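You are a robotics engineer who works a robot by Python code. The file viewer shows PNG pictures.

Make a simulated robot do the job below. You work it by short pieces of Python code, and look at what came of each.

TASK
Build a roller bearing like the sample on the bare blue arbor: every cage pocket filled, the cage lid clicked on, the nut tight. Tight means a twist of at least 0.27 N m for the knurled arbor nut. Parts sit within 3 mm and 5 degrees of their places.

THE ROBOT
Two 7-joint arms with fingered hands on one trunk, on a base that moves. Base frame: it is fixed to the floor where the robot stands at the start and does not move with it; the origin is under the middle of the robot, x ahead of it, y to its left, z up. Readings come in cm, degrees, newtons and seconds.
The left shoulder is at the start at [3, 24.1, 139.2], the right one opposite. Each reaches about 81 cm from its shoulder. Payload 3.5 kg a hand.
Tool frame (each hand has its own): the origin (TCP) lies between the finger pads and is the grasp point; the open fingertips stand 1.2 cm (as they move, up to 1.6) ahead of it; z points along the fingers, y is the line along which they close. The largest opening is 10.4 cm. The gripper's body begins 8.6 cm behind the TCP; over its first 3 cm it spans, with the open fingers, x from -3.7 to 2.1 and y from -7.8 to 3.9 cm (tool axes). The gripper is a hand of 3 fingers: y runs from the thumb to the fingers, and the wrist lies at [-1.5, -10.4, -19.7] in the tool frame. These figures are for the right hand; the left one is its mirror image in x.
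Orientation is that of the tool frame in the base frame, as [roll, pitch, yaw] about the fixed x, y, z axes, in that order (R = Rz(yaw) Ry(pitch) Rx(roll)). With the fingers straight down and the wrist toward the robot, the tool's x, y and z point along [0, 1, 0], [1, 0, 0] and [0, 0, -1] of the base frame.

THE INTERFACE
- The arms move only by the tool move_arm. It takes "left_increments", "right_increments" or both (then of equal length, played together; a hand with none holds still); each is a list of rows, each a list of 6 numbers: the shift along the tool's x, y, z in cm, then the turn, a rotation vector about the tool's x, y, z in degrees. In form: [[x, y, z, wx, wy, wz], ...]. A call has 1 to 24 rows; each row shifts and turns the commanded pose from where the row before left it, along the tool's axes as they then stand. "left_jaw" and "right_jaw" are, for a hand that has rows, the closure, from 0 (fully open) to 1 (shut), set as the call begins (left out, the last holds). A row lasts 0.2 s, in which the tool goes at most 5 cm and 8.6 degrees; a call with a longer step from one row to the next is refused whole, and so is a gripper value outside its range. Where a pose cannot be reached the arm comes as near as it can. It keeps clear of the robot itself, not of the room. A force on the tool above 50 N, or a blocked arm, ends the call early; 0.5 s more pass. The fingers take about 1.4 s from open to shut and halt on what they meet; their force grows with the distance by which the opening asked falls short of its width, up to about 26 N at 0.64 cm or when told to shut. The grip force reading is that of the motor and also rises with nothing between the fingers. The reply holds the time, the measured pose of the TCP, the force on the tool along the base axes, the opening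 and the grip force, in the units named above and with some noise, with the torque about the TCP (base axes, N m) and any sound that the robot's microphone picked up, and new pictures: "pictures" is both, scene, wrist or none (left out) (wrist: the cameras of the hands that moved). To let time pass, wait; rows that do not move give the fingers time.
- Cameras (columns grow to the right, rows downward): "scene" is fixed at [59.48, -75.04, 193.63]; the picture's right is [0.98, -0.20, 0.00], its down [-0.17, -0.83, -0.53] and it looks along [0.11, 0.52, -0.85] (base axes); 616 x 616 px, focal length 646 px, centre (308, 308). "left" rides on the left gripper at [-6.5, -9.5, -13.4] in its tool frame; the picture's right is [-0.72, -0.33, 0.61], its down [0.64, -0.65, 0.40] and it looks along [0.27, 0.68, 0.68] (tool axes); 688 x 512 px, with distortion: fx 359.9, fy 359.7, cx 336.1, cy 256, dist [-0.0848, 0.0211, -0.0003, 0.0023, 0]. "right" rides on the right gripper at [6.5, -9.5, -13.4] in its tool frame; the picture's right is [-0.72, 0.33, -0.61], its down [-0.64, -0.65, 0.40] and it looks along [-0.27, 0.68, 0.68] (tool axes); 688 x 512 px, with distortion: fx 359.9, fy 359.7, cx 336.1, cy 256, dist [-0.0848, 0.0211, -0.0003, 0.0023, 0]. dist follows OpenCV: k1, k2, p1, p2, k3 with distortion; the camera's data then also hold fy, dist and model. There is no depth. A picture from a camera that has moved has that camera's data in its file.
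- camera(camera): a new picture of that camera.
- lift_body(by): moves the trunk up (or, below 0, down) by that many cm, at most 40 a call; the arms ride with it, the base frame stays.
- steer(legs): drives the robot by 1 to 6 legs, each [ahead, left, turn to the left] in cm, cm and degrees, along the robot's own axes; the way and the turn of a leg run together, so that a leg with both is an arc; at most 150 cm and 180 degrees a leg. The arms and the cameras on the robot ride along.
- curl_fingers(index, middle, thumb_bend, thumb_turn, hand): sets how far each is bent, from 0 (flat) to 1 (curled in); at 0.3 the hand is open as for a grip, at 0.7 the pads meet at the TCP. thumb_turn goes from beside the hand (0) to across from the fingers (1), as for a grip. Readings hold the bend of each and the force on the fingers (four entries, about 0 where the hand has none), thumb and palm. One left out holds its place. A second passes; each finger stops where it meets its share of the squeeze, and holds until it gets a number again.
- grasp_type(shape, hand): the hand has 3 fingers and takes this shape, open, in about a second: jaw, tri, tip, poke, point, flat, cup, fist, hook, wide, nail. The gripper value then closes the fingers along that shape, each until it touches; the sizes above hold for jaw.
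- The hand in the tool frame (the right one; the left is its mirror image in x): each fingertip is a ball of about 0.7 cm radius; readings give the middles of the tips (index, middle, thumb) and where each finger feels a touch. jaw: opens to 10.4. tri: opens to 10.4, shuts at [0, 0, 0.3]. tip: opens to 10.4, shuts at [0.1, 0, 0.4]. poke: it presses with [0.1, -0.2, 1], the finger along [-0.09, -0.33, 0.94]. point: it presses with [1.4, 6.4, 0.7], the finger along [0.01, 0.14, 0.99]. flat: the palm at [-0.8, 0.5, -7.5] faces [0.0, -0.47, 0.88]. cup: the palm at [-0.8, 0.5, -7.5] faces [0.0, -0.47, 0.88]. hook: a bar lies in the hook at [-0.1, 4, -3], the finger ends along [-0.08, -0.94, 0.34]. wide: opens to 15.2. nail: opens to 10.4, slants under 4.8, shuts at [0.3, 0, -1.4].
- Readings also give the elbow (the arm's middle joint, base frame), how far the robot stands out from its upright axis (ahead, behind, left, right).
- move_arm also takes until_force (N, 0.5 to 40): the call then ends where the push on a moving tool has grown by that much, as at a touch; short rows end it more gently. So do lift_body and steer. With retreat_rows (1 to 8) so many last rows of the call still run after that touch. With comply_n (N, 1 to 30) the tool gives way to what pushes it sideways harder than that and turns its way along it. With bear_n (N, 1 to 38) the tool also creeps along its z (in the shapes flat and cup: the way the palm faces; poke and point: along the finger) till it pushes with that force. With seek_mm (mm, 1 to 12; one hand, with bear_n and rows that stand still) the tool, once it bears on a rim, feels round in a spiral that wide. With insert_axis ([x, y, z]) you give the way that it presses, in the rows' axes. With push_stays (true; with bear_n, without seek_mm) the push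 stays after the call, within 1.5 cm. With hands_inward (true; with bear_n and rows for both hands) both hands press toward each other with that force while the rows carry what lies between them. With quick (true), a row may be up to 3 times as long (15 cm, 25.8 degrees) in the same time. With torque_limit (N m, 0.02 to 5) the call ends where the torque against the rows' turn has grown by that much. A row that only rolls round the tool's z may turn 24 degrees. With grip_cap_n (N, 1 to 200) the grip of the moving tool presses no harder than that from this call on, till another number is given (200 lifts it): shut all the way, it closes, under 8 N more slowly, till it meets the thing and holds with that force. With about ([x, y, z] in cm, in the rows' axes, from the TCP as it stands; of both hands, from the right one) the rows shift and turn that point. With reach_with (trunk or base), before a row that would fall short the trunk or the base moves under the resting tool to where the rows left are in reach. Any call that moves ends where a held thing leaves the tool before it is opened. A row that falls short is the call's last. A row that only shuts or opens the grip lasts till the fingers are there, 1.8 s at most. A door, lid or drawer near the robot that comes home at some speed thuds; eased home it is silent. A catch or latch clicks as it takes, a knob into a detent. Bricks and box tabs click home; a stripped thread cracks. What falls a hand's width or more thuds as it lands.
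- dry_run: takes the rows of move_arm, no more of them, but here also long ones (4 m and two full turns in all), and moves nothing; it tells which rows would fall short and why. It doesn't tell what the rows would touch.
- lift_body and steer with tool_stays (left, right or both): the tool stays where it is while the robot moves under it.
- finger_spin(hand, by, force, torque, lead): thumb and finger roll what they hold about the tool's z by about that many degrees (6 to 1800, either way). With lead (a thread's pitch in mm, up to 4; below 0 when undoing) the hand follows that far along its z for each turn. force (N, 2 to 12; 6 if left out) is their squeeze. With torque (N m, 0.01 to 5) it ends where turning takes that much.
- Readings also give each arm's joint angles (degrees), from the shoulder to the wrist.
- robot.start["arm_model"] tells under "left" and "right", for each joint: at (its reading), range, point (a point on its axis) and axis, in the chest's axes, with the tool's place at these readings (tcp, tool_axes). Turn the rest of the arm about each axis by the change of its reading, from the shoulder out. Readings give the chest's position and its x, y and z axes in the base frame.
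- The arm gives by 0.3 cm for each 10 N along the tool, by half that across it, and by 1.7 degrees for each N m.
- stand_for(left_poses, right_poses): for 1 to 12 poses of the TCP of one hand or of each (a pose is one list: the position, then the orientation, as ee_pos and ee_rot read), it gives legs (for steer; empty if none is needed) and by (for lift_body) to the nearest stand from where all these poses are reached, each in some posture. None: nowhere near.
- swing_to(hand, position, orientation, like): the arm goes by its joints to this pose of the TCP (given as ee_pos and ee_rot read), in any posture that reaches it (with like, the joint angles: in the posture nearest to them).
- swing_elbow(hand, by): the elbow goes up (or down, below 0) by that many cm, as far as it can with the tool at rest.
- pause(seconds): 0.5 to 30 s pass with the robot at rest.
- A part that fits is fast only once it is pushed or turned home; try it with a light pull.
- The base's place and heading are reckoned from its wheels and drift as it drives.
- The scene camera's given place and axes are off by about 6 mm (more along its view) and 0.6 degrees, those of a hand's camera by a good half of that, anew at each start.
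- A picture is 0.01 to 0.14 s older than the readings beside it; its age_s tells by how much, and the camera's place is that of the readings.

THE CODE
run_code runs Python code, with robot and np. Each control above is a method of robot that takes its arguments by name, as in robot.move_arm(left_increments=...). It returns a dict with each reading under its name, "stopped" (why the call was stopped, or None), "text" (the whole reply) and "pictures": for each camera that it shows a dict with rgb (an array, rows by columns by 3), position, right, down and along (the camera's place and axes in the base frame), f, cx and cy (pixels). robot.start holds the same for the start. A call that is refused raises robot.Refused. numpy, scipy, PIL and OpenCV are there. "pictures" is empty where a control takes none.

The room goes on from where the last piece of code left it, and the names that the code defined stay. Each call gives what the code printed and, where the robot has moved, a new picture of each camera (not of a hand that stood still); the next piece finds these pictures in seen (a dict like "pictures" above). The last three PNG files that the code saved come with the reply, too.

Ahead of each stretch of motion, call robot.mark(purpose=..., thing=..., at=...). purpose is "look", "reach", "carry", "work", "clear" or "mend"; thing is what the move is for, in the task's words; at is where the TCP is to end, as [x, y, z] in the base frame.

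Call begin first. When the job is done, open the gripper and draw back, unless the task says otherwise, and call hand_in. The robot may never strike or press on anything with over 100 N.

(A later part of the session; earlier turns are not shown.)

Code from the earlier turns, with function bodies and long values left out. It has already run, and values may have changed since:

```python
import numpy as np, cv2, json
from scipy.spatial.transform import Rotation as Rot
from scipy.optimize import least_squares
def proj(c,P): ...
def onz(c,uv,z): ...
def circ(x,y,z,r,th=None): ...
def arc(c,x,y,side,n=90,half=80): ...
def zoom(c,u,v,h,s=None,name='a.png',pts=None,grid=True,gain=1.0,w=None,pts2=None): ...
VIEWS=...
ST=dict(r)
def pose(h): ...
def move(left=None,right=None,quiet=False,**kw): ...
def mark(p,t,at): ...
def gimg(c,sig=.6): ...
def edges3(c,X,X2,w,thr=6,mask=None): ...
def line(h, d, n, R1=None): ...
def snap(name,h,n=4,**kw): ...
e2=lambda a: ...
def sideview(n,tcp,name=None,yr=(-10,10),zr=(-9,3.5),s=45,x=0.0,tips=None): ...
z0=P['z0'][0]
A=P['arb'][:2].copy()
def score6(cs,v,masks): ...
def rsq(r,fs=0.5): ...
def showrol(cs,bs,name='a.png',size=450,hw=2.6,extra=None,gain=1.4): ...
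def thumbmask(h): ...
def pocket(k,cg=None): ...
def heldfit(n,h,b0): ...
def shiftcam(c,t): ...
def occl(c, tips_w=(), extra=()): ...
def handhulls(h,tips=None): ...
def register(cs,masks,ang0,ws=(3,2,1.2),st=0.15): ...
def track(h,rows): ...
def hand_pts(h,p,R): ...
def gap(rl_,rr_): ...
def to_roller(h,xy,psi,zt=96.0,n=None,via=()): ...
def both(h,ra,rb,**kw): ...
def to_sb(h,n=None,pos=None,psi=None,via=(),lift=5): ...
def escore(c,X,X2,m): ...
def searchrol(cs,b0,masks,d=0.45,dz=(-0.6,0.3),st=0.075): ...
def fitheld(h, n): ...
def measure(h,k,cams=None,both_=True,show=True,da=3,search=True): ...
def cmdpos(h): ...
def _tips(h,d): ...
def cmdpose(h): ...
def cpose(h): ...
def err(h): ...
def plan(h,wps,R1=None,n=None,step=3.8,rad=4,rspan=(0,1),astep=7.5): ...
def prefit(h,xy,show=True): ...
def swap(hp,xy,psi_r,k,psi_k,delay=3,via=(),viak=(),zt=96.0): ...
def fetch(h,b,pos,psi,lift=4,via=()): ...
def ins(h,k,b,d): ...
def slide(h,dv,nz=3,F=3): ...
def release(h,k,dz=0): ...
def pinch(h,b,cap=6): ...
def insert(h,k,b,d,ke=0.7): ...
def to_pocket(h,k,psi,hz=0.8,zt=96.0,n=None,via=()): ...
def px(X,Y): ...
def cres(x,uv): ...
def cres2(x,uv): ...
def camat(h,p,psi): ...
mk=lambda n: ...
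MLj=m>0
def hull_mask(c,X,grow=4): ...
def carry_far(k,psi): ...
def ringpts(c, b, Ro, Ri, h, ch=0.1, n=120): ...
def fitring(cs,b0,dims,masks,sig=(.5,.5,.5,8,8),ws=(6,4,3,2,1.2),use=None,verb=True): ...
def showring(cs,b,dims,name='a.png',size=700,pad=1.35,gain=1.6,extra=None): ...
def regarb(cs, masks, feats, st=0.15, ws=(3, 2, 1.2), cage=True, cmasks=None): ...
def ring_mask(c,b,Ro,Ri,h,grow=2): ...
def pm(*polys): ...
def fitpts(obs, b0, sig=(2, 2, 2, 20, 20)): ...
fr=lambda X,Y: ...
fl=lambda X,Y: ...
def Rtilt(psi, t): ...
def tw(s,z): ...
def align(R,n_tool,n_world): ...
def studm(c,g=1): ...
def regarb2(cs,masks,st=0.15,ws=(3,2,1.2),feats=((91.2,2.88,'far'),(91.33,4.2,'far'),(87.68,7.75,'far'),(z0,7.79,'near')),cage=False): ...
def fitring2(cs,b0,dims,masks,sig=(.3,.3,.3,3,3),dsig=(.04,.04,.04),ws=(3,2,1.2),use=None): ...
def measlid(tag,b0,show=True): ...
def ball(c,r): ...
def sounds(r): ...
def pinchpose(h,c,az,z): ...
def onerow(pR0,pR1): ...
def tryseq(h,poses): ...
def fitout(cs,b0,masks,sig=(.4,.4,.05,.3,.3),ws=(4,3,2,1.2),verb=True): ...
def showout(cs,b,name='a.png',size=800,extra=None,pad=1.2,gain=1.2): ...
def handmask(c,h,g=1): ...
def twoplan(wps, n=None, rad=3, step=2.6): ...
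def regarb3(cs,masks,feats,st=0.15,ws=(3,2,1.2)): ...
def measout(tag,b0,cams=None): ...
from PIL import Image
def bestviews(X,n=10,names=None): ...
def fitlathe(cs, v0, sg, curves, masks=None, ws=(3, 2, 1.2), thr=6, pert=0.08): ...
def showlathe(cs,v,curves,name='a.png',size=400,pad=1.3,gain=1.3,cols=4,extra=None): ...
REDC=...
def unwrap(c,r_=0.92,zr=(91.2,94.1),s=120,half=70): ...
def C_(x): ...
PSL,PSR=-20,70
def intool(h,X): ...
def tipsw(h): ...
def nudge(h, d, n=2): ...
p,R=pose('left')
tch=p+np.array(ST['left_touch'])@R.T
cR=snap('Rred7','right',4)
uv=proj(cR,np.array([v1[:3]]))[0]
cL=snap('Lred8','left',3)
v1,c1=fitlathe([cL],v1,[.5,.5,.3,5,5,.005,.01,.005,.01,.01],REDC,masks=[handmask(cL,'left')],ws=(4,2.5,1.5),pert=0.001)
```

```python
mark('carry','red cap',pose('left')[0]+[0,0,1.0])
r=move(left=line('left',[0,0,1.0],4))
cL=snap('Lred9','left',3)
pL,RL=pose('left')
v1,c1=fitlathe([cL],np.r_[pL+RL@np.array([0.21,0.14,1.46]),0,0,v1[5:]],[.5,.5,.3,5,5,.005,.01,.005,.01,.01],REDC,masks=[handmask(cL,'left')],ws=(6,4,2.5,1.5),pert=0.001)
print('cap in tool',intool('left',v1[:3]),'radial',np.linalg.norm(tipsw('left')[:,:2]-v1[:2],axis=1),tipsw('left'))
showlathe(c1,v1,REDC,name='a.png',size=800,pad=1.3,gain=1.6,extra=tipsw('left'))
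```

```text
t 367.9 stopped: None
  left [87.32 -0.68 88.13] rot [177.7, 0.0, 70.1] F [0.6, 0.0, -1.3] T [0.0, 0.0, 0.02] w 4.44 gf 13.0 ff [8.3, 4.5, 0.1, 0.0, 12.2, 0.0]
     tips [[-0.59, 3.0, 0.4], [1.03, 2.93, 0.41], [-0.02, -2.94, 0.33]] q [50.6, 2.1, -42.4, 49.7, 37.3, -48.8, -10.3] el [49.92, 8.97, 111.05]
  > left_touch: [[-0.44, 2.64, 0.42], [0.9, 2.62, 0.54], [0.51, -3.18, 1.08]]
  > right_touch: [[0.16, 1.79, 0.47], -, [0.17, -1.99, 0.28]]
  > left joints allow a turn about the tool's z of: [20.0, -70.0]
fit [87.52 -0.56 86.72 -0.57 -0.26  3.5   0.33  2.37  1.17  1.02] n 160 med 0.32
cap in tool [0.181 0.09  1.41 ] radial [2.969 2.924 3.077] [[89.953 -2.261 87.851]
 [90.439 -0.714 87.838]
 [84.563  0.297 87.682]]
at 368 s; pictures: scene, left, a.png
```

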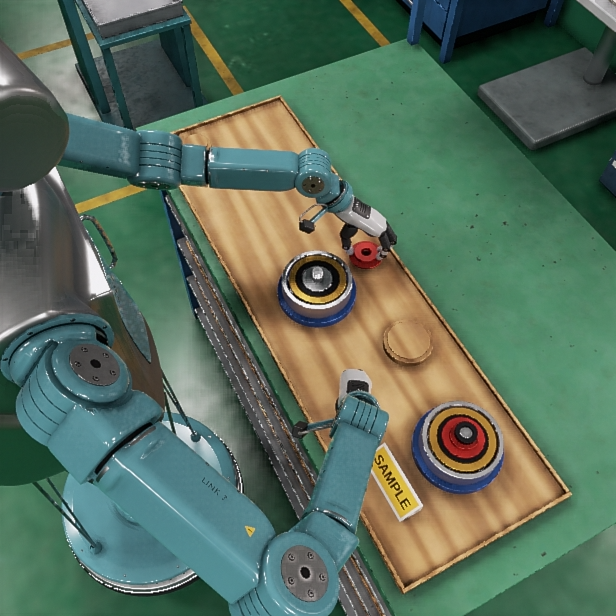

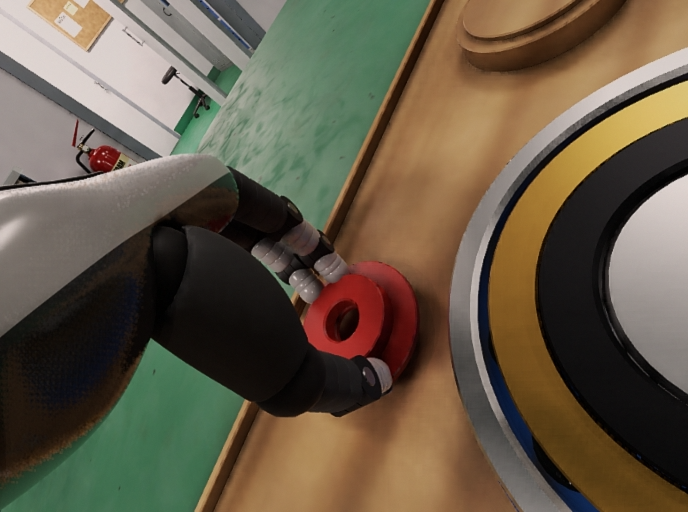

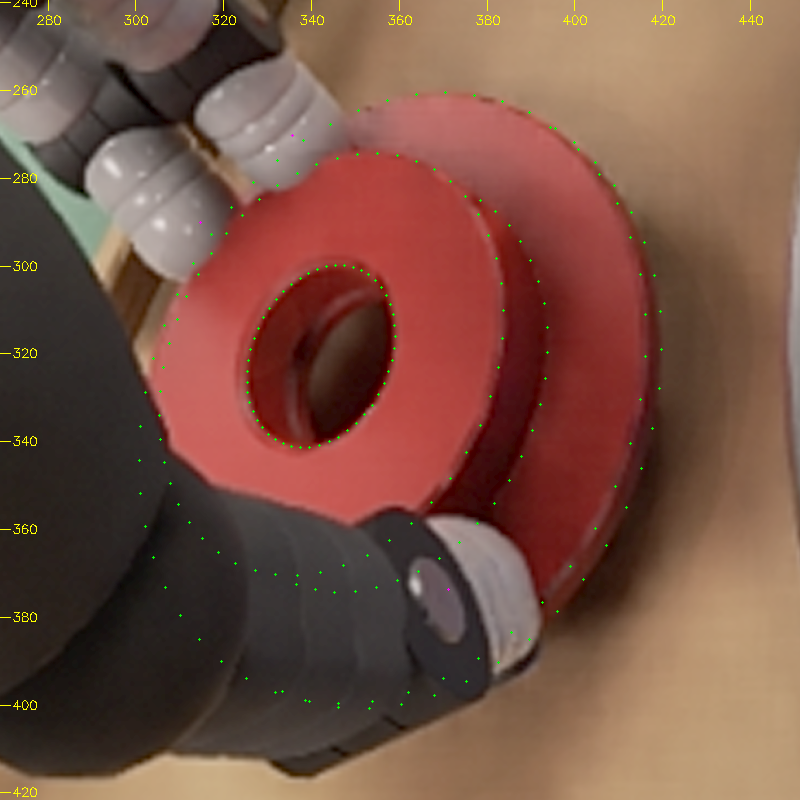

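```python
CAPT=np.array([0.19,0.11,1.43])
Rl=cpose('left')[1]
pl=np.r_[A,94.55]-Rl@CAPT
p0=pose('left')[0];q0=pose('right')[0]
wl=[[p0[0]-0.2,p0[1],96.6],[pl[0]+1.2,pl[1]+0.7,96.6],pl];wr=[[q0[0],q0[1]+0.5,95.0],[75.5,-23.5,95.6]]
rl=plan('left',wl,Rl,rad=3.5,step=2.4);n=len(rl)
rr=plan('right',wr,62,n=n,rad=4)
print(n,gap(rl,rr));print(np.round([p for p,R in track('left',rl)],1))
print(robot.dry_run(left_increments=rl.tolist(),right_increments=rr.tolist())['text'][:100])
```

```text
11 [23.6 23.6 23.6 22.9 20.9 18.4 16.  13.   9.8  8.   7.3]
[[87.3 -0.7 88.8]
 [87.3 -0.7 90.4]
 [87.3 -0.7 92.7]
 [86.9 -1.  94.9]
 [85.4 -1.9 96.3]
 [83.4 -3.1 96.5]
 [81.4 -4.3 96.5]
 [79.4 -5.5 96.5]
 [77.5 -6.7 96.4]
 [76.3 -7.4 96.1]
 [75.9 -7.6 95.9]]
every row is in reach
left fingertips at the last pose, as now bent (base frame): [[78.3, -9.1, 95.7
at 368 s; pictures: scene
```

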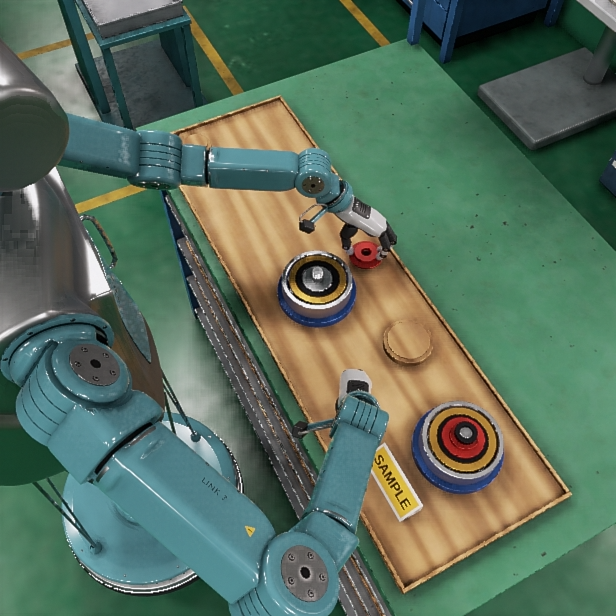

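```python
mark('carry','red cap',pl)
r=move(left=rl,right=rr)
FE2=((91.16,6.78,'all'),(91.16,5.98,'all'),(91.16,5.5,'all'),(87.68,7.75,'near'),(z0,7.79,'near'))
def regasm(cs,masks,feats=FE2,st=0.15,ws=(3,2,1.2)):
    out=[];ts=[]
    for c,m in zip(cs,masks):
        gimg(c);t=np.zeros(3);G_=[]
        for z,r_,sd in feats:
            th=arc(c,*A,sd,n=int(60+14*r_));G_.append((circ(*A,z,r_,th),circ(*A,z,r_,th+1e-3),m))
        for w in ws:
            E=[edges3(shiftcam(c,t),X,X2,w,thr=8,mask=mm) for X,X2,mm in G_]
            f=least_squares(lambda t:np.r_[rsq(np.concatenate([np.sum((proj(shiftcam(c,t),g[0])-q)*nn,1)[ok] for g,(ok,q,nn) in zip(G_,E)])),t/st],t,x_scale=st,max_nfev=20);t=f.x
        print('reg',t,[int(e[0].sum()) for e in E],np.median(np.abs(f.fun[:-3])).round(2));out.append(shiftcam(c,t));ts.append(t)
    return out,ts
cL=snap('Lred10','left',3);cR=snap('Rred10','right',3)
```

```text
t 369.6 stopped: stopped in row 7 (left hand): the held thing left the tool; the commanded pose is now the measured one
  left [85.06 -2.07 96.56] rot [177.6, -0.1, 70.2] F [-1.1, 0.1, 0.0] T [0.02, 0.0, 0.0] w 2.25 gf 0.0 ff [0.0, 0.0, 0.1, 0.1, 0.0, 0.0]
     tips [[-0.68, 1.73, 0.38], [1.11, 2.04, 0.45], [0.01, -1.69, 0.31]] q [49.6, 7.4, -41.6, 73.7, 33.5, -65.8, 1.1] el [48.55, 11.76, 110.83]
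  right [ 76.2  -31.53  94.77] rot [179.9, 0.0, 156.2] F [-0.2, -0.7, -0.9] T [-0.03, 0.02, 0.0] w 3.35 gf 7.9 ff [7.9, 0.0, 0.0, 0.0, 8.0, 0.0]
     tips [[0.11, 2.19, 0.4], [-0.91, -0.22, -5.86], [-0.02, -2.5, 0.31]] q [55.9, 67.5, -77.1, 116.1, 66.8, -39.4, 0.9] el [60.42, -65.37, 122.07]
  > right_touch: [[0.09, 1.87, 0.41], -, [0.13, -2.01, 0.3]]
  > left joints allow a turn about the tool's z of: [50.0, -100.0]
  > right joints allow a turn about the tool's z of: [100.0, -180.0]
  > stopped in row 7 (left hand): the held thing left the tool; the commanded pose is now the measured one
at 370 s; pictures: scene, right, left
```

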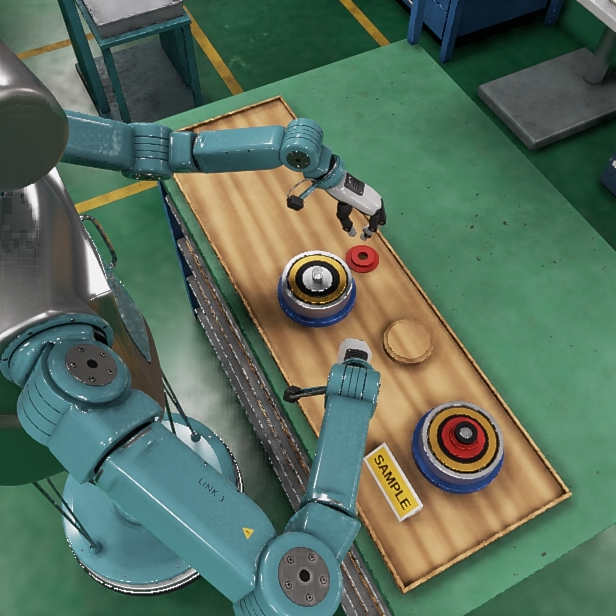

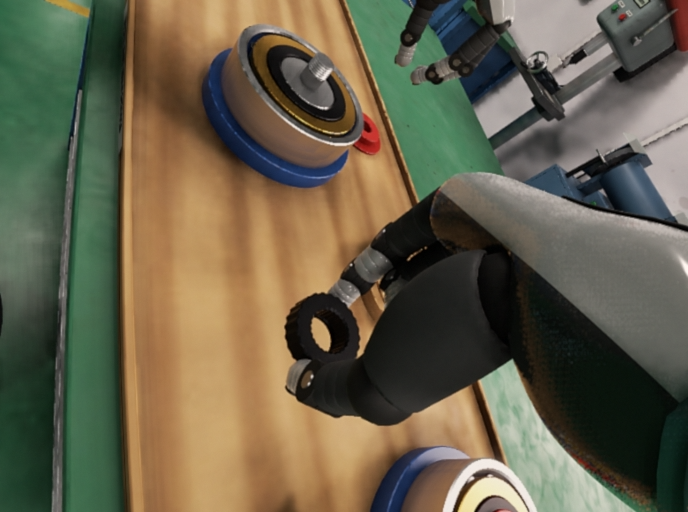

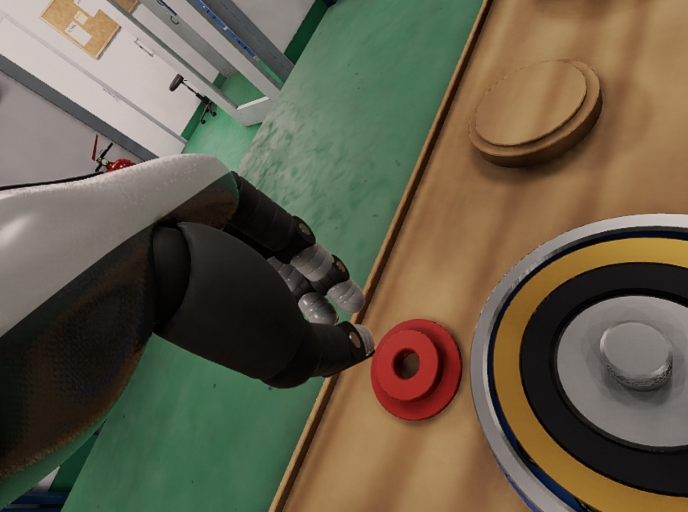

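```python
print([l for l in r['text'].split('\n') if 'heard' in l or 'thud' in l])
cL=snap('Lred11','left',3)
g=onz(cL,np.array([[406,362]]),87.0) if True else None
print(g)
g=np.array(g).ravel()
v1,c1=fitlathe([cL],np.r_[g[:2],85.82,0,0,3.5,0.33,2.37,1.18,1.02],[.5,.5,.02,.1,.1,.01,.01,.01,.01,.01],REDC,masks=[handmask(cL,'left')|MLj],ws=(5,3,1.5),pert=0.001)
v1b,_=fitlathe([cL],v1,[.5,.5,.5,3,3,.005,.01,.005,.01,.01],REDC,masks=[handmask(cL,'left')|MLj],ws=(2,1.2),pert=0.001)
print(pose('left')[0],err('left'),np.linalg.norm(v1[:2]-A))
showlathe(c1,v1,REDC,name='a.png',size=800,pad=2.2)
```

```text
[]
[[86.8   -1.009 87.   ]]
fit [86.77 -0.91 85.82 -0.    0.01  3.5   0.33  2.37  1.18  1.03] n 231 med 0.34
fit [86.76 -0.92 85.82 -0.33  0.34  3.49  0.33  2.37  1.18  1.03] n 232 med 0.32
[85.06 -2.07 96.56] [ 0.48  -0.283  0.032] 12.60763068264286
at 370 s; pictures: scene, a.png
```

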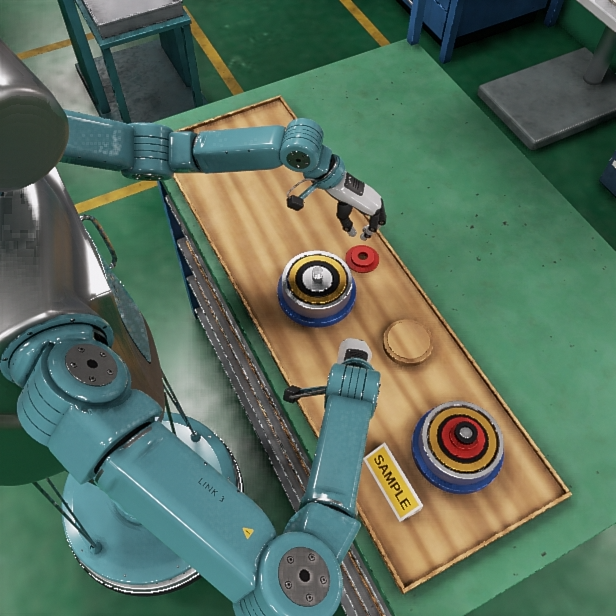

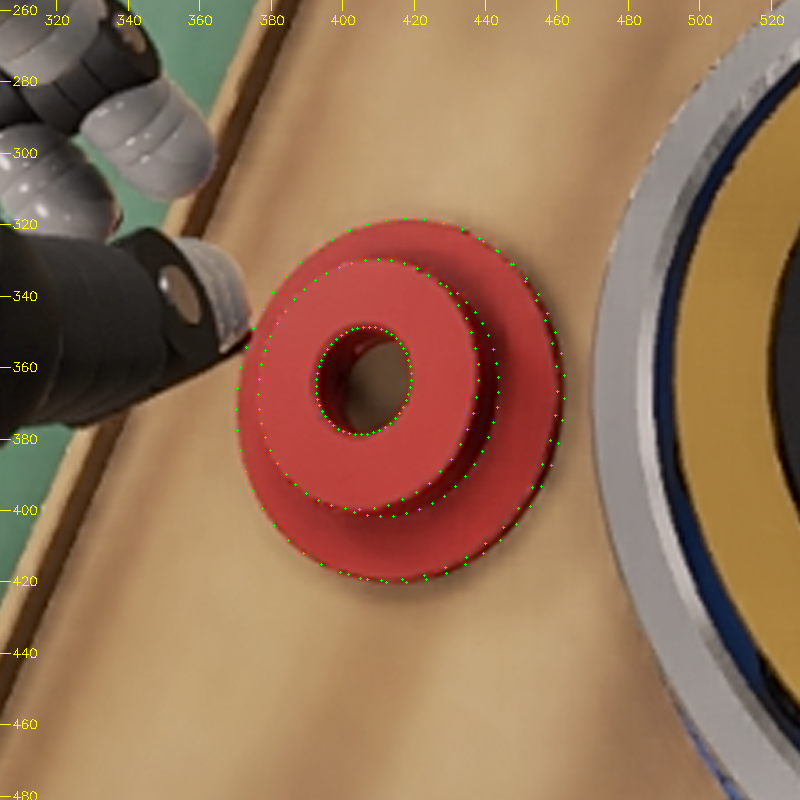

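```python
Rt=Rtilt(PSL,1.5)
pl=np.array([86.77,-0.91,85.82])-Rt@np.array([0.17,-0.05,1.72])
mark('mend','red cap',pl)
rows=plan('left',[pl+[0,0,3.5],pl],Rt,n=9,rad=3)
r=move(left=rows,left_jaw=0.5)
cL=snap('Lred12','left',3)
v1,c1=fitlathe([cL],v1,[.5,.5,.02,.1,.1,.01,.01,.01,.01,.01],REDC,masks=[handmask(cL,'left')],ws=(4,2.5,1.5),pert=0.001)
print('cap in tool',intool('left',v1[:3]),'radial',np.linalg.norm(tipsw('left')[:,:2]-v1[:2],axis=1),tipsw('left'),err('left'))
showlathe(c1,v1,REDC,name='a.png',size=800,pad=1.4,gain=1.5,extra=tipsw('left'))
```

```text
t 372.4 stopped: None
  left [87.14 -1.09 87.43] rot [178.7, 0.1, 70.0] F [-0.6, 0.2, -0.1] T [0.02, 0.03, 0.01] w 5.22 gf 0.1 ff [0.0, 0.0, 0.0, 0.0, 0.9, 0.1]
     tips [[-0.59, 3.28, 0.4], [1.16, 3.3, 0.42], [0.0, -3.52, 0.29]] q [51.0, 0.5, -42.1, 46.9, 36.8, -48.4, -10.9] el [50.31, 8.03, 111.46]
  > left_touch: [-, -, [0.03, -2.83, 0.45]]
  > right_touch: [[0.1, 1.79, 0.38], -, [-0.04, -2.01, 0.35]]
  > left joints allow a turn about the tool's z of: [20.0, -70.0]
fit [86.73 -0.72 85.8  -0.    0.04  3.48  0.32  2.37  1.18  1.02] n 175 med 0.33
cap in tool [ 0.205 -0.551  1.615] radial [3.884 3.941 3.005] [[90.028 -2.77  87.106]
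 [90.646 -1.132 87.083]
 [83.839  0.111 87.06 ]] [ 0.032  0.151 -0.142]
at 372 s; pictures: scene, left, a.png
```

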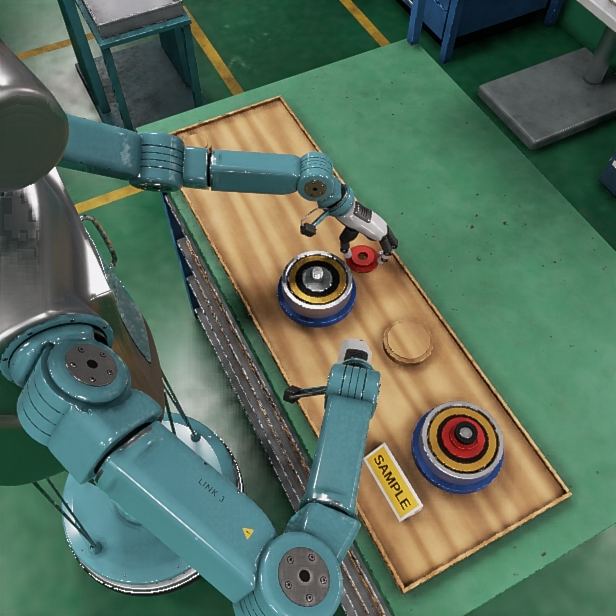

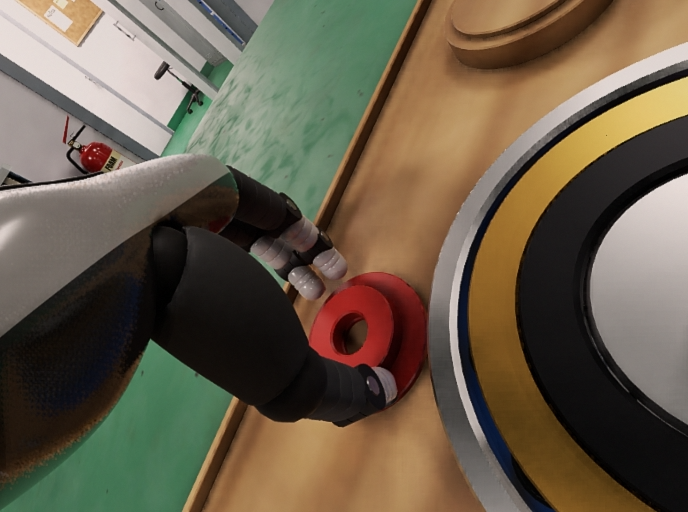

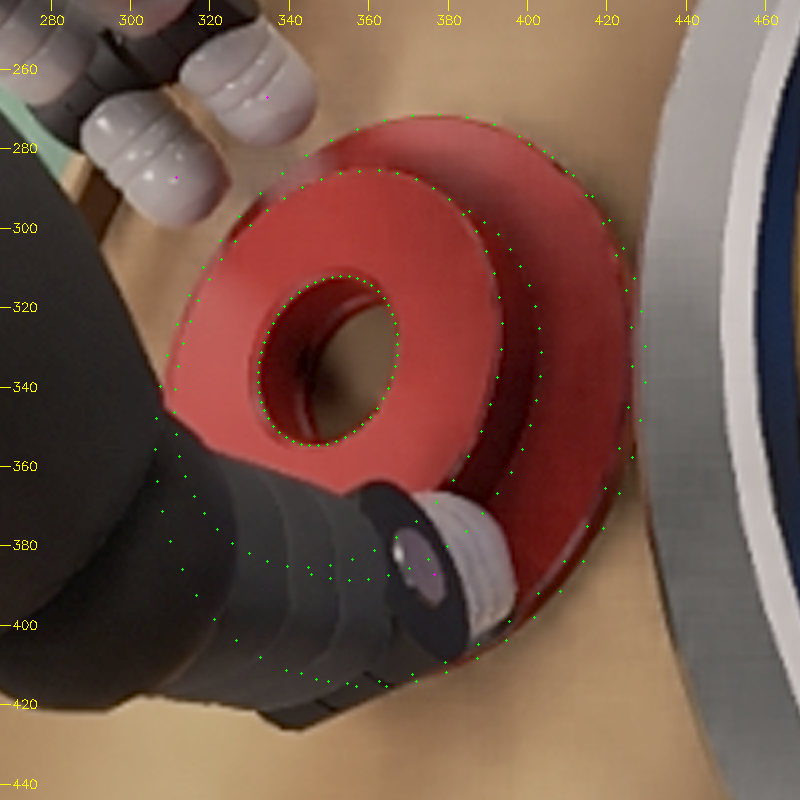

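```python
RL=pose('left')[1]
mark('mend','red cap',pose('left')[0]+RL@np.array([0,-0.45,0.2]))
rows=np.vstack([nudge('left',RL@np.array([0.03,-0.45,0.0]),2),np.zeros((3,6))])
r=move(left=rows,left_jaw=1.0,grip_cap_n=3)
print(tipsw('left'),np.linalg.norm(tipsw('left')[:,:2]-v1[:2],axis=1))
r=move(left=np.zeros((5,6)),bear_n=8)
print(tipsw('left'),np.linalg.norm(tipsw('left')[:,:2]-v1[:2],axis=1),err('left'))
cL=snap('Lred13','left',3)
v1,c1=fitlathe([cL],v1,[.5,.5,.3,3,3,.005,.01,.005,.01,.01],REDC,masks=[handmask(cL,'left')],ws=(4,2.5,1.5),pert=0.001)
print('cap in tool',intool('left',v1[:3]),'radial',np.linalg.norm(tipsw('left')[:,:2]-v1[:2],axis=1))
showlathe(c1,v1,REDC,name='a.png',size=800,pad=1.4,gain=1.5,extra=tipsw('left'))
```

```text
t 373.8 stopped: None
  left [86.65 -0.89 87.47] rot [178.6, 0.1, 70.0] F [0.9, -0.9, 0.8] T [-0.03, 0.0, 0.0] w 4.14 gf 3.1 ff [1.6, 1.5, 0.0, 0.0, 2.7, 0.0]
     tips [[-0.61, 2.71, 0.41], [1.15, 2.65, 0.46], [0.06, -3.11, 0.27]] q [49.8, 1.8, -42.1, 49.9, 36.3, -49.3, -10.0] el [49.64, 8.62, 110.81]
  > left_mean force: [0.24, 0.05, 0.26]
  > left_touch: [[-0.53, 2.18, 0.65], [0.92, 2.07, 0.65], [0.06, -2.51, 0.4]]
  > right_mean force: [0.06, 0.36, -0.84]
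  > right_touch: [[0.09, 1.84, 0.37], -, [0.0, -2.03, 0.37]]
  > left joints allow a turn about the tool's z of: [20.0, -70.0]
[[88.996 -2.394 87.127]
 [89.543 -0.72  87.073]
 [83.755  0.227 87.124]] [2.818 2.817 3.119]
t 375.0 stopped: None
  left [86.83 -1.08 87.43] rot [178.7, 0.2, 70.1] F [-2.4, 0.4, 9.2] T [0.07, 0.26, -0.02] w 4.23 gf 2.6 ff [1.2, 0.9, 0.1, 0.1, 10.6, 0.1]
     tips [[-0.61, 2.62, 0.39], [1.11, 2.64, 0.39], [-0.01, -3.21, 0.35]] q [50.3, 1.2, -42.0, 48.3, 36.6, -48.9, -10.6] el [49.87, 8.33, 111.12]
  > left_mean force: [-1.19, 0.78, 6.69]
  > left_touch: [[-0.42, 2.12, 0.47], [0.92, 2.04, 0.49], [-0.17, -3.25, 0.84]]
  > right_mean force: [-0.06, 0.09, -0.66]
  > right_touch: [[0.12, 1.82, 0.42], -, [0.02, -1.92, 0.34]]
  > left joints allow a turn about the tool's z of: [20.0, -70.0]
[[89.093 -2.549 87.102]
 [89.697 -0.939 87.096]
 [83.816 -0.001 87.007]] [2.989 2.979 2.998] [ 0.106 -0.139  0.404]
fit [86.67 -0.77 85.83 -0.96 -0.26  3.48  0.33  2.37  1.17  1.02] n 151 med 0.32
cap in tool [ 0.247 -0.294  1.597] radial [3.009 3.033 2.954]
at 375 s; pictures: scene, left, a.png
```

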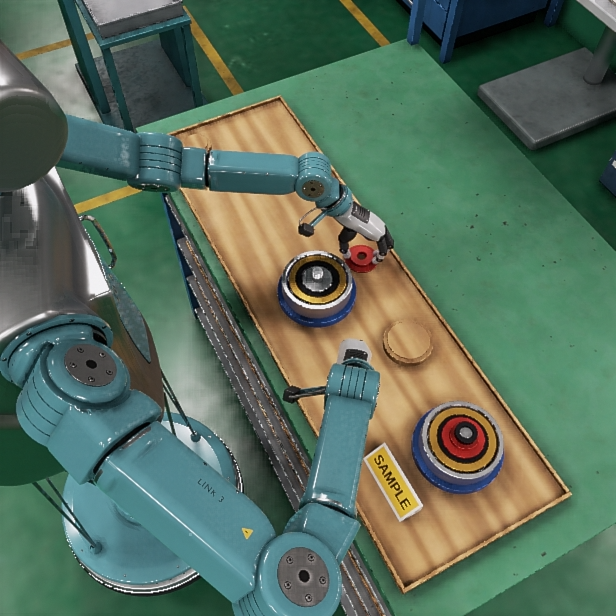

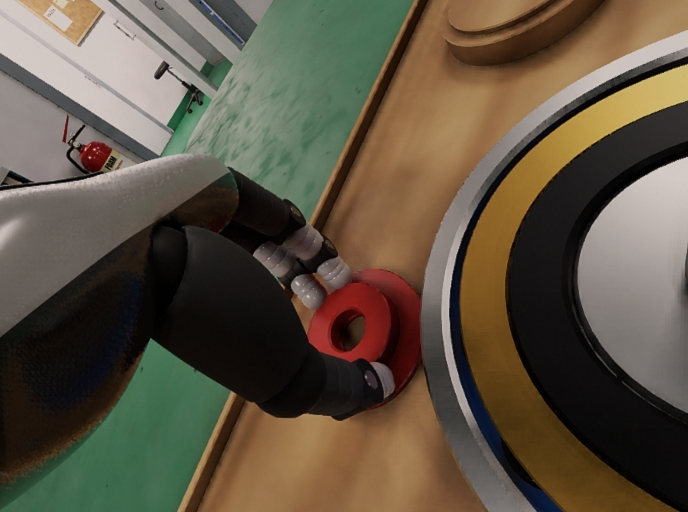

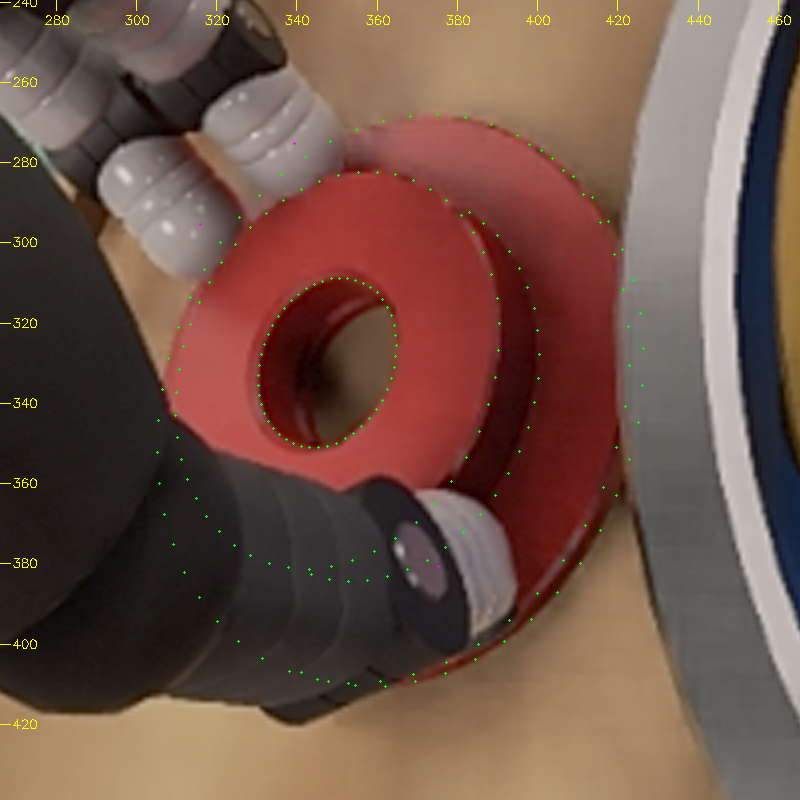

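```python
ims=[]
for n in ['Lred5','Lred1','Lred13','Lred2']+[k for k in VIEWS if k.startswith('L') and VIEWS[k].get('tips') is not None and VIEWS[k]['tips'][2][1]<-4.4 and VIEWS[k]['tips'][2][1]>-6.2][:8:2]:
    t=VIEWS[n]['tips'];print(n,t.tolist())
    im=sideview(n,VIEWS[n]['tcp'],yr=(t[2][1]-3.5,t[2][1]+2.5),zr=(-4,2),s=65,x=t[2][0],tips=t[2:]);ims.append(im[:385,:385])
while len(ims)%4: ims.append(np.zeros_like(ims[0]))
Image.fromarray(np.vstack([np.hstack(ims[i:i+4]) for i in range(0,len(ims),4)])).save('b.png')
```

```text
Lred5 [[-0.63, 0.49, 0.56], [1.08, 0.31, 0.37], [0.02, -0.73, 0.32]]
Lred1 [[-0.57, 1.56, 0.39], [1.09, 1.52, 0.49], [0.03, -1.53, 0.29]]
Lred13 [[-0.61, 2.62, 0.39], [1.11, 2.64, 0.39], [-0.01, -3.21, 0.35]]
Lred2 [[-0.73, 3.36, 0.37], [1.17, 3.29, 0.46], [0.07, -3.42, 0.31]]
L3 [[-0.64, 5.77, 0.34], [1.1, 5.93, 0.4], [-0.03, -5.87, 0.2]]
L13 [[-0.48, 3.98, 0.64], [1.16, 4.8, 0.44], [-0.01, -4.65, 0.5]]
L18 [[-0.46, 4.11, 0.77], [1.2, 6.4, 0.32], [0.0, -5.14, 0.24]]
L22 [[-0.58, 7.48, -0.76], [0.88, 2.84, 0.12], [1.34, -4.44, 0.2]]
at 375 s; pictures: b.png
```

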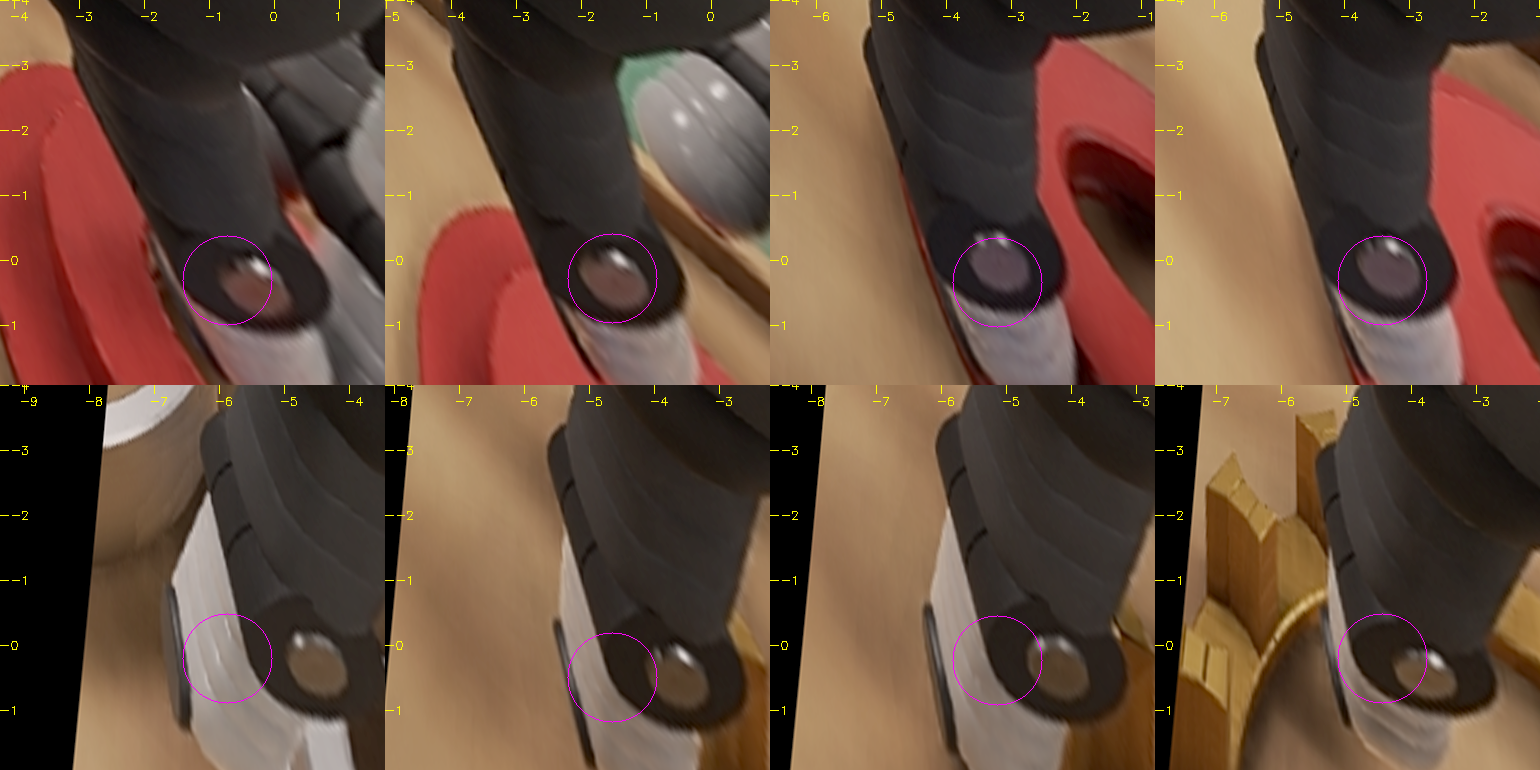

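```python
def contact(h):
    t=np.array(ST[h+'_fingertips']);out=[]
    for i,q in enumerate(ST[h+'_touch']):
        out.append(None if q is None or isinstance(q,str) else np.round(np.array(q)-t[i],2).tolist())
    return out
Rn=Rtilt(PSL,-0.5);w=np.degrees(Rot.from_matrix(Rtilt(PSL,1.5).T@Rn).as_rotvec());print(w)
mark('mend','red cap',pose('left')[0]+[0,0,-0.1])
rows=np.vstack([np.tile(np.r_[0,0,0,w/2],(2,1)),np.zeros((3,6))])
r=move(left=rows,about=[0,-3.2,1.1],bear_n=7)
print(tipsw('left'),contact('left'),err('left'))
cL=snap('Lred14','left',3)
v1,c1=fitlathe([cL],v1,[.5,.5,.3,3,3,.005,.01,.005,.01,.01],REDC,masks=[handmask(cL,'left')|hull_mask(cL,np.vstack([circ(*A,91.2,6.85),circ(*A,87.7,6.85)]),1)],ws=(4,2.5,1.5),pert=0.001)
print('cap in tool',intool('left',v1[:3]),'radial',np.linalg.norm(tipsw('left')[:,:2]-v1[:2],axis=1))
```

```text
[ 2. -0.  0.]
t 376.2 stopped: None
  left [86.92 -1.03 87.42] rot [-179.8, -0.1, 70.0] F [-2.1, 0.3, 6.3] T [-0.07, -0.04, 0.0] w 4.22 gf 3.1 ff [5.5, 0.6, 0.1, 0.0, 4.5, 0.0]
     tips [[-0.61, 2.62, 0.39], [1.11, 2.64, 0.39], [-0.02, -3.24, 0.25]] q [51.6, 0.2, -42.3, 46.1, 36.6, -49.7, -10.8] el [50.29, 8.1, 111.46]
  > left_mean force: [-1.85, 0.56, 6.48]
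  > left_touch: [[-0.89, 2.6, 1.01], [0.9, 2.04, 0.39], [0.03, -2.84, 0.39]]
  > right_mean force: [-0.46, -0.22, -0.57]
  > right_touch: [[0.1, 1.86, 0.48], -, [-0.03, -2.04, 0.36]]
  > left joints allow a turn about the tool's z of: [20.0, -70.0]
[[89.172 -2.498 87.02 ]
 [89.779 -0.889 87.023]
 [83.868  0.06  87.181]] [[-0.28, -0.02, 0.62], [-0.21, -0.6, 0.0], [0.05, 0.4, 0.14]] [ 0.18  -0.092  0.501]
fit [86.58 -0.78 85.87 -0.64 -0.08  3.48  0.33  2.37  1.17  1.02] n 145 med 0.29
cap in tool [ 0.121 -0.398  1.555] radial [3.11  3.198 2.841]
at 376 s; pictures: scene
```

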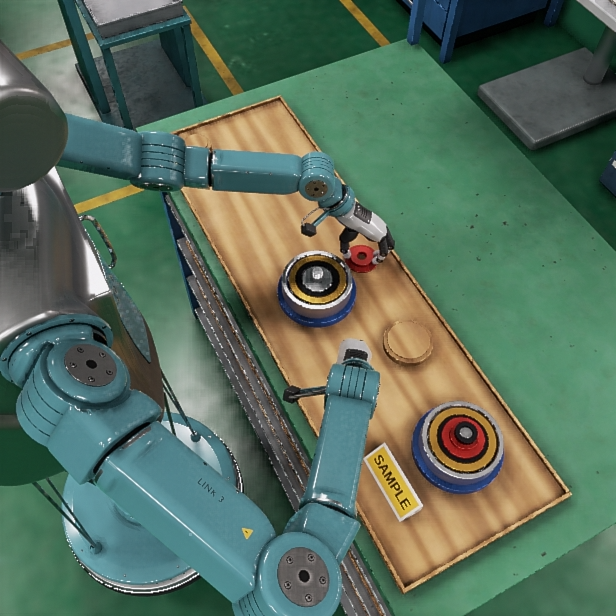

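```python
rows=np.vstack([np.array([[0,0,0,-1.0,0,0]]),np.zeros((3,6))])
r=move(left=rows,about=[0,2.6,1.1],bear_n=7)
print(tipsw('left'),contact('left'),err('left'))
```

```text
t 377.2 stopped: None
  left [86.88 -1.01 87.43] rot [179.7, 0.0, 70.1] F [-1.0, 0.4, 5.8] T [0.03, 0.15, -0.02] w 4.21 gf 2.8 ff [2.1, 1.1, 0.1, 0.0, 7.9, 0.1]
     tips [[-0.61, 2.62, 0.39], [1.11, 2.64, 0.39], [0.02, -3.23, 0.23]] q [51.0, 0.6, -42.2, 47.2, 36.3, -49.5, -10.5] el [49.94, 8.55, 111.34]
  > left_mean force: [-0.97, 0.49, 6.37]
  > left_touch: [[-0.59, 2.36, 0.74], [0.94, 1.99, 0.5], [-0.2, -3.2, 0.77]]
  > right_mean force: [0.1, -0.32, -0.69]
  > right_touch: [[0.11, 1.75, 0.39], -, [0.13, -1.92, 0.29]]
  > left joints allow a turn about the tool's z of: [20.0, -70.0]
[[89.138 -2.476 87.054]
 [89.742 -0.866 87.054]
 [83.851  0.108 87.183]] [[0.02, -0.26, 0.35], [-0.17, -0.65, 0.11], [-0.22, 0.03, 0.54]] [ 0.127 -0.051  0.507]
at 377 s; pictures: scene
```

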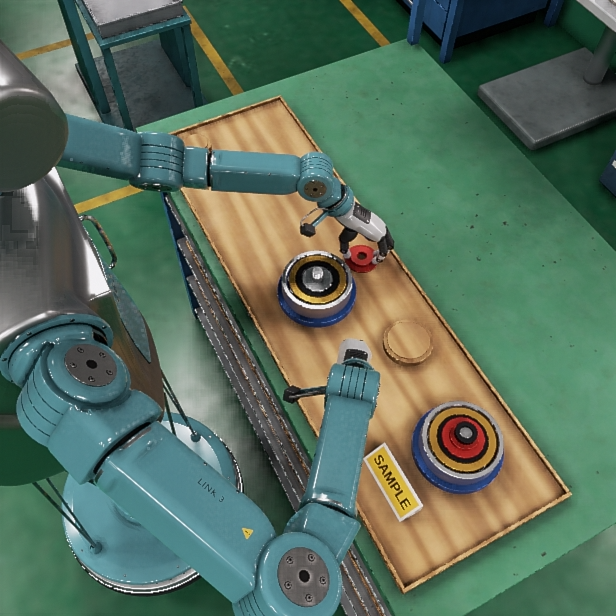

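```python
mark('carry','red cap',pose('left')[0]+[0,0,0.7])
rows=np.vstack([np.zeros((1,6)),line('left',[0,0,1.2],5),np.zeros((2,6))])
r=move(left=rows,left_jaw=1.0,grip_cap_n=5)
print(tipsw('left'),contact('left'),err('left'))
cL=snap('Lred15','left',3)
pL,RL=pose('left')
def asmmask(c): return hull_mask(c,np.vstack([circ(*A,91.2,6.85),circ(*A,87.7,6.85)]),1)
v1,c1=fitlathe([cL],np.r_[pL+RL@np.array([0.15,-0.35,1.56]),0,0,v1[5:]],[.5,.5,.3,5,5,.005,.01,.005,.01,.01],REDC,masks=[handmask(cL,'left')|asmmask(cL)],ws=(6,4,2.5,1.5),pert=0.001)
print('cap in tool',intool('left',v1[:3]),'radial',np.linalg.norm(tipsw('left')[:,:2]-v1[:2],axis=1))
showlathe(c1,v1,REDC,name='a.png',size=800,pad=1.4,gain=1.5,extra=tipsw('left'))
```

```text
t 379.2 stopped: None
  left [86.71 -0.91 88.24] rot [179.6, -0.1, 70.1] F [1.1, -0.3, 1.6] T [0.01, -0.05, -0.02] w 3.38 gf 2.6 ff [0.0, 1.5, 0.1, 0.1, 0.1, 0.1]
     tips [[-0.57, 2.12, 0.34], [1.12, 2.32, 0.27], [-0.02, -2.39, 0.21]] q [50.7, 1.5, -42.1, 50.1, 35.9, -51.3, -9.4] el [49.74, 8.66, 111.31]
  > left_mean force: [0.74, -0.07, 0.56]
  > left_touch: [-, [0.81, 2.11, 1.06], -]
  > right_mean force: [0.25, -0.07, -0.49]
  > right_touch: [[0.1, 1.82, 0.41], -, [0.09, -1.88, 0.28]]
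  > left joints allow a turn about the tool's z of: [20.0, -70.0]
[[88.512 -2.168 87.914]
 [89.275 -0.647 87.988]
 [84.457 -0.115 88.013]] [None, [-0.31, -0.21, 0.79], None] [-0.018  0.032  0.109]
fit [86.49 -0.67 85.96 -0.39  0.13  3.48  0.33  2.37  1.17  1.02] n 158 med 0.34
cap in tool [ 0.142 -0.306  2.276] radial [2.516 2.788 2.105]
at 380 s; pictures: scene, left, a.png
```

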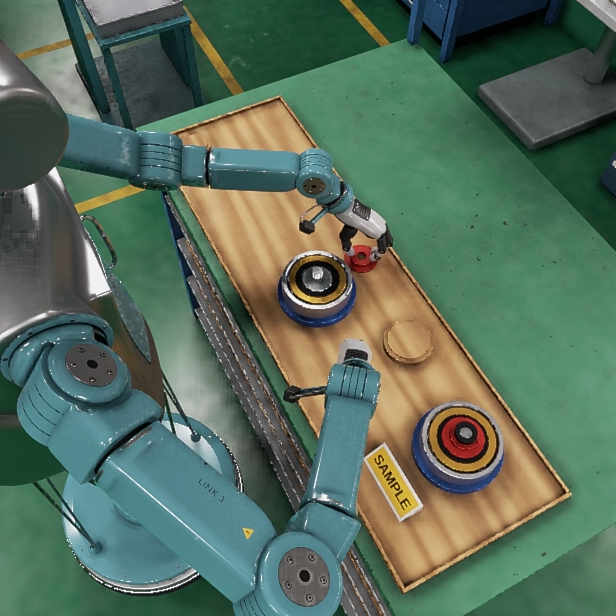

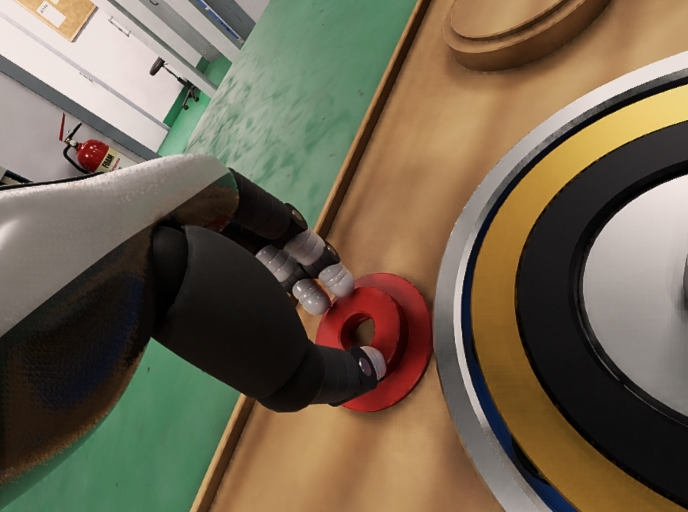

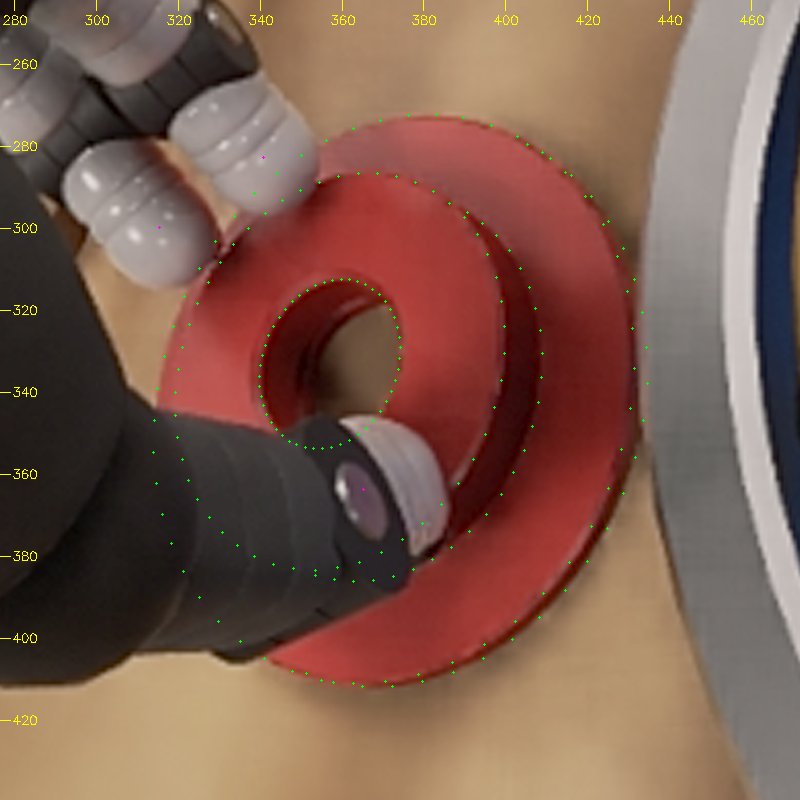

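```python
Rt=Rtilt(PSL,5.0);TH=np.array([0.03,-1.53,0.29]);ey=np.r_[e2(PSL),0];ex=np.r_[e2(PSL+90),0]
capc=np.array([86.53,-0.66])
pl=np.r_[capc,88.45]+0.18*ey-0.05*ex-Rt@TH
print(pl,pose('left')[0])
mark('mend','red cap',pl)
p0=pose('left')[0]
r=move(left=plan('left',[p0+[0,0,0.7],pl],Rt,n=5,rad=0.6),left_jaw=0.85,grip_cap_n=16)
cL=snap('Lred16','left',3)
v1,c1=fitlathe([cL],np.r_[capc,85.88,0,0,v1[5:]],[.5,.5,.15,.1,.1,.005,.01,.005,.01,.01],REDC,masks=[handmask(cL,'left')|asmmask(cL)|MLj],ws=(6,4,2.5,1.5),pert=0.001)
d=tipsw('left')-v1[:3];print('tips rel cap (x,y,z)',np.c_[d@ex,d@ey,d[:,2]].round(2),err('left'))
showlathe(c1,v1,REDC,name='a.png',size=800,pad=1.4,gain=1.5,extra=tipsw('left'))
```

```text
[88.08  -1.309 88.872] [86.71 -0.91 88.24]
t 380.6 stopped: stopped in row 3 (left hand): the held thing left the tool; the commanded pose is now the measured one
  left [86.69 -0.94 88.53] rot [178.2, 0.1, 70.2] F [-0.3, 0.2, -0.2] T [0.01, -0.02, -0.01] w 2.2 gf 10.1 ff [0.0, 0.1, 0.0, 0.0, 0.0, 0.0]
     tips [[-0.53, 1.38, 0.32], [1.09, 1.46, 0.28], [-0.05, -1.3, 0.18]] q [49.6, 2.6, -41.7, 52.8, 35.8, -51.1, -8.9] el [49.56, 8.75, 110.67]
  > right_touch: [[0.11, 1.79, 0.4], -, [0.1, -1.85, 0.25]]
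  > left joints allow a turn about the tool's z of: [20.0, -80.0]
  > stopped in row 3 (left hand): the held thing left the tool; the commanded pose is now the measured one
fit [86.5  -0.67 85.88 -0.01 -0.    3.48  0.33  2.37  1.17  1.02] n 118 med 0.31
tips rel cap (x,y,z) [[-0.71  1.66  2.37]
 [ 0.91  1.73  2.41]
 [-0.24 -1.03  2.43]] [ 0.086 -0.042 -0.101]
at 381 s; pictures: scene, left, a.png
```

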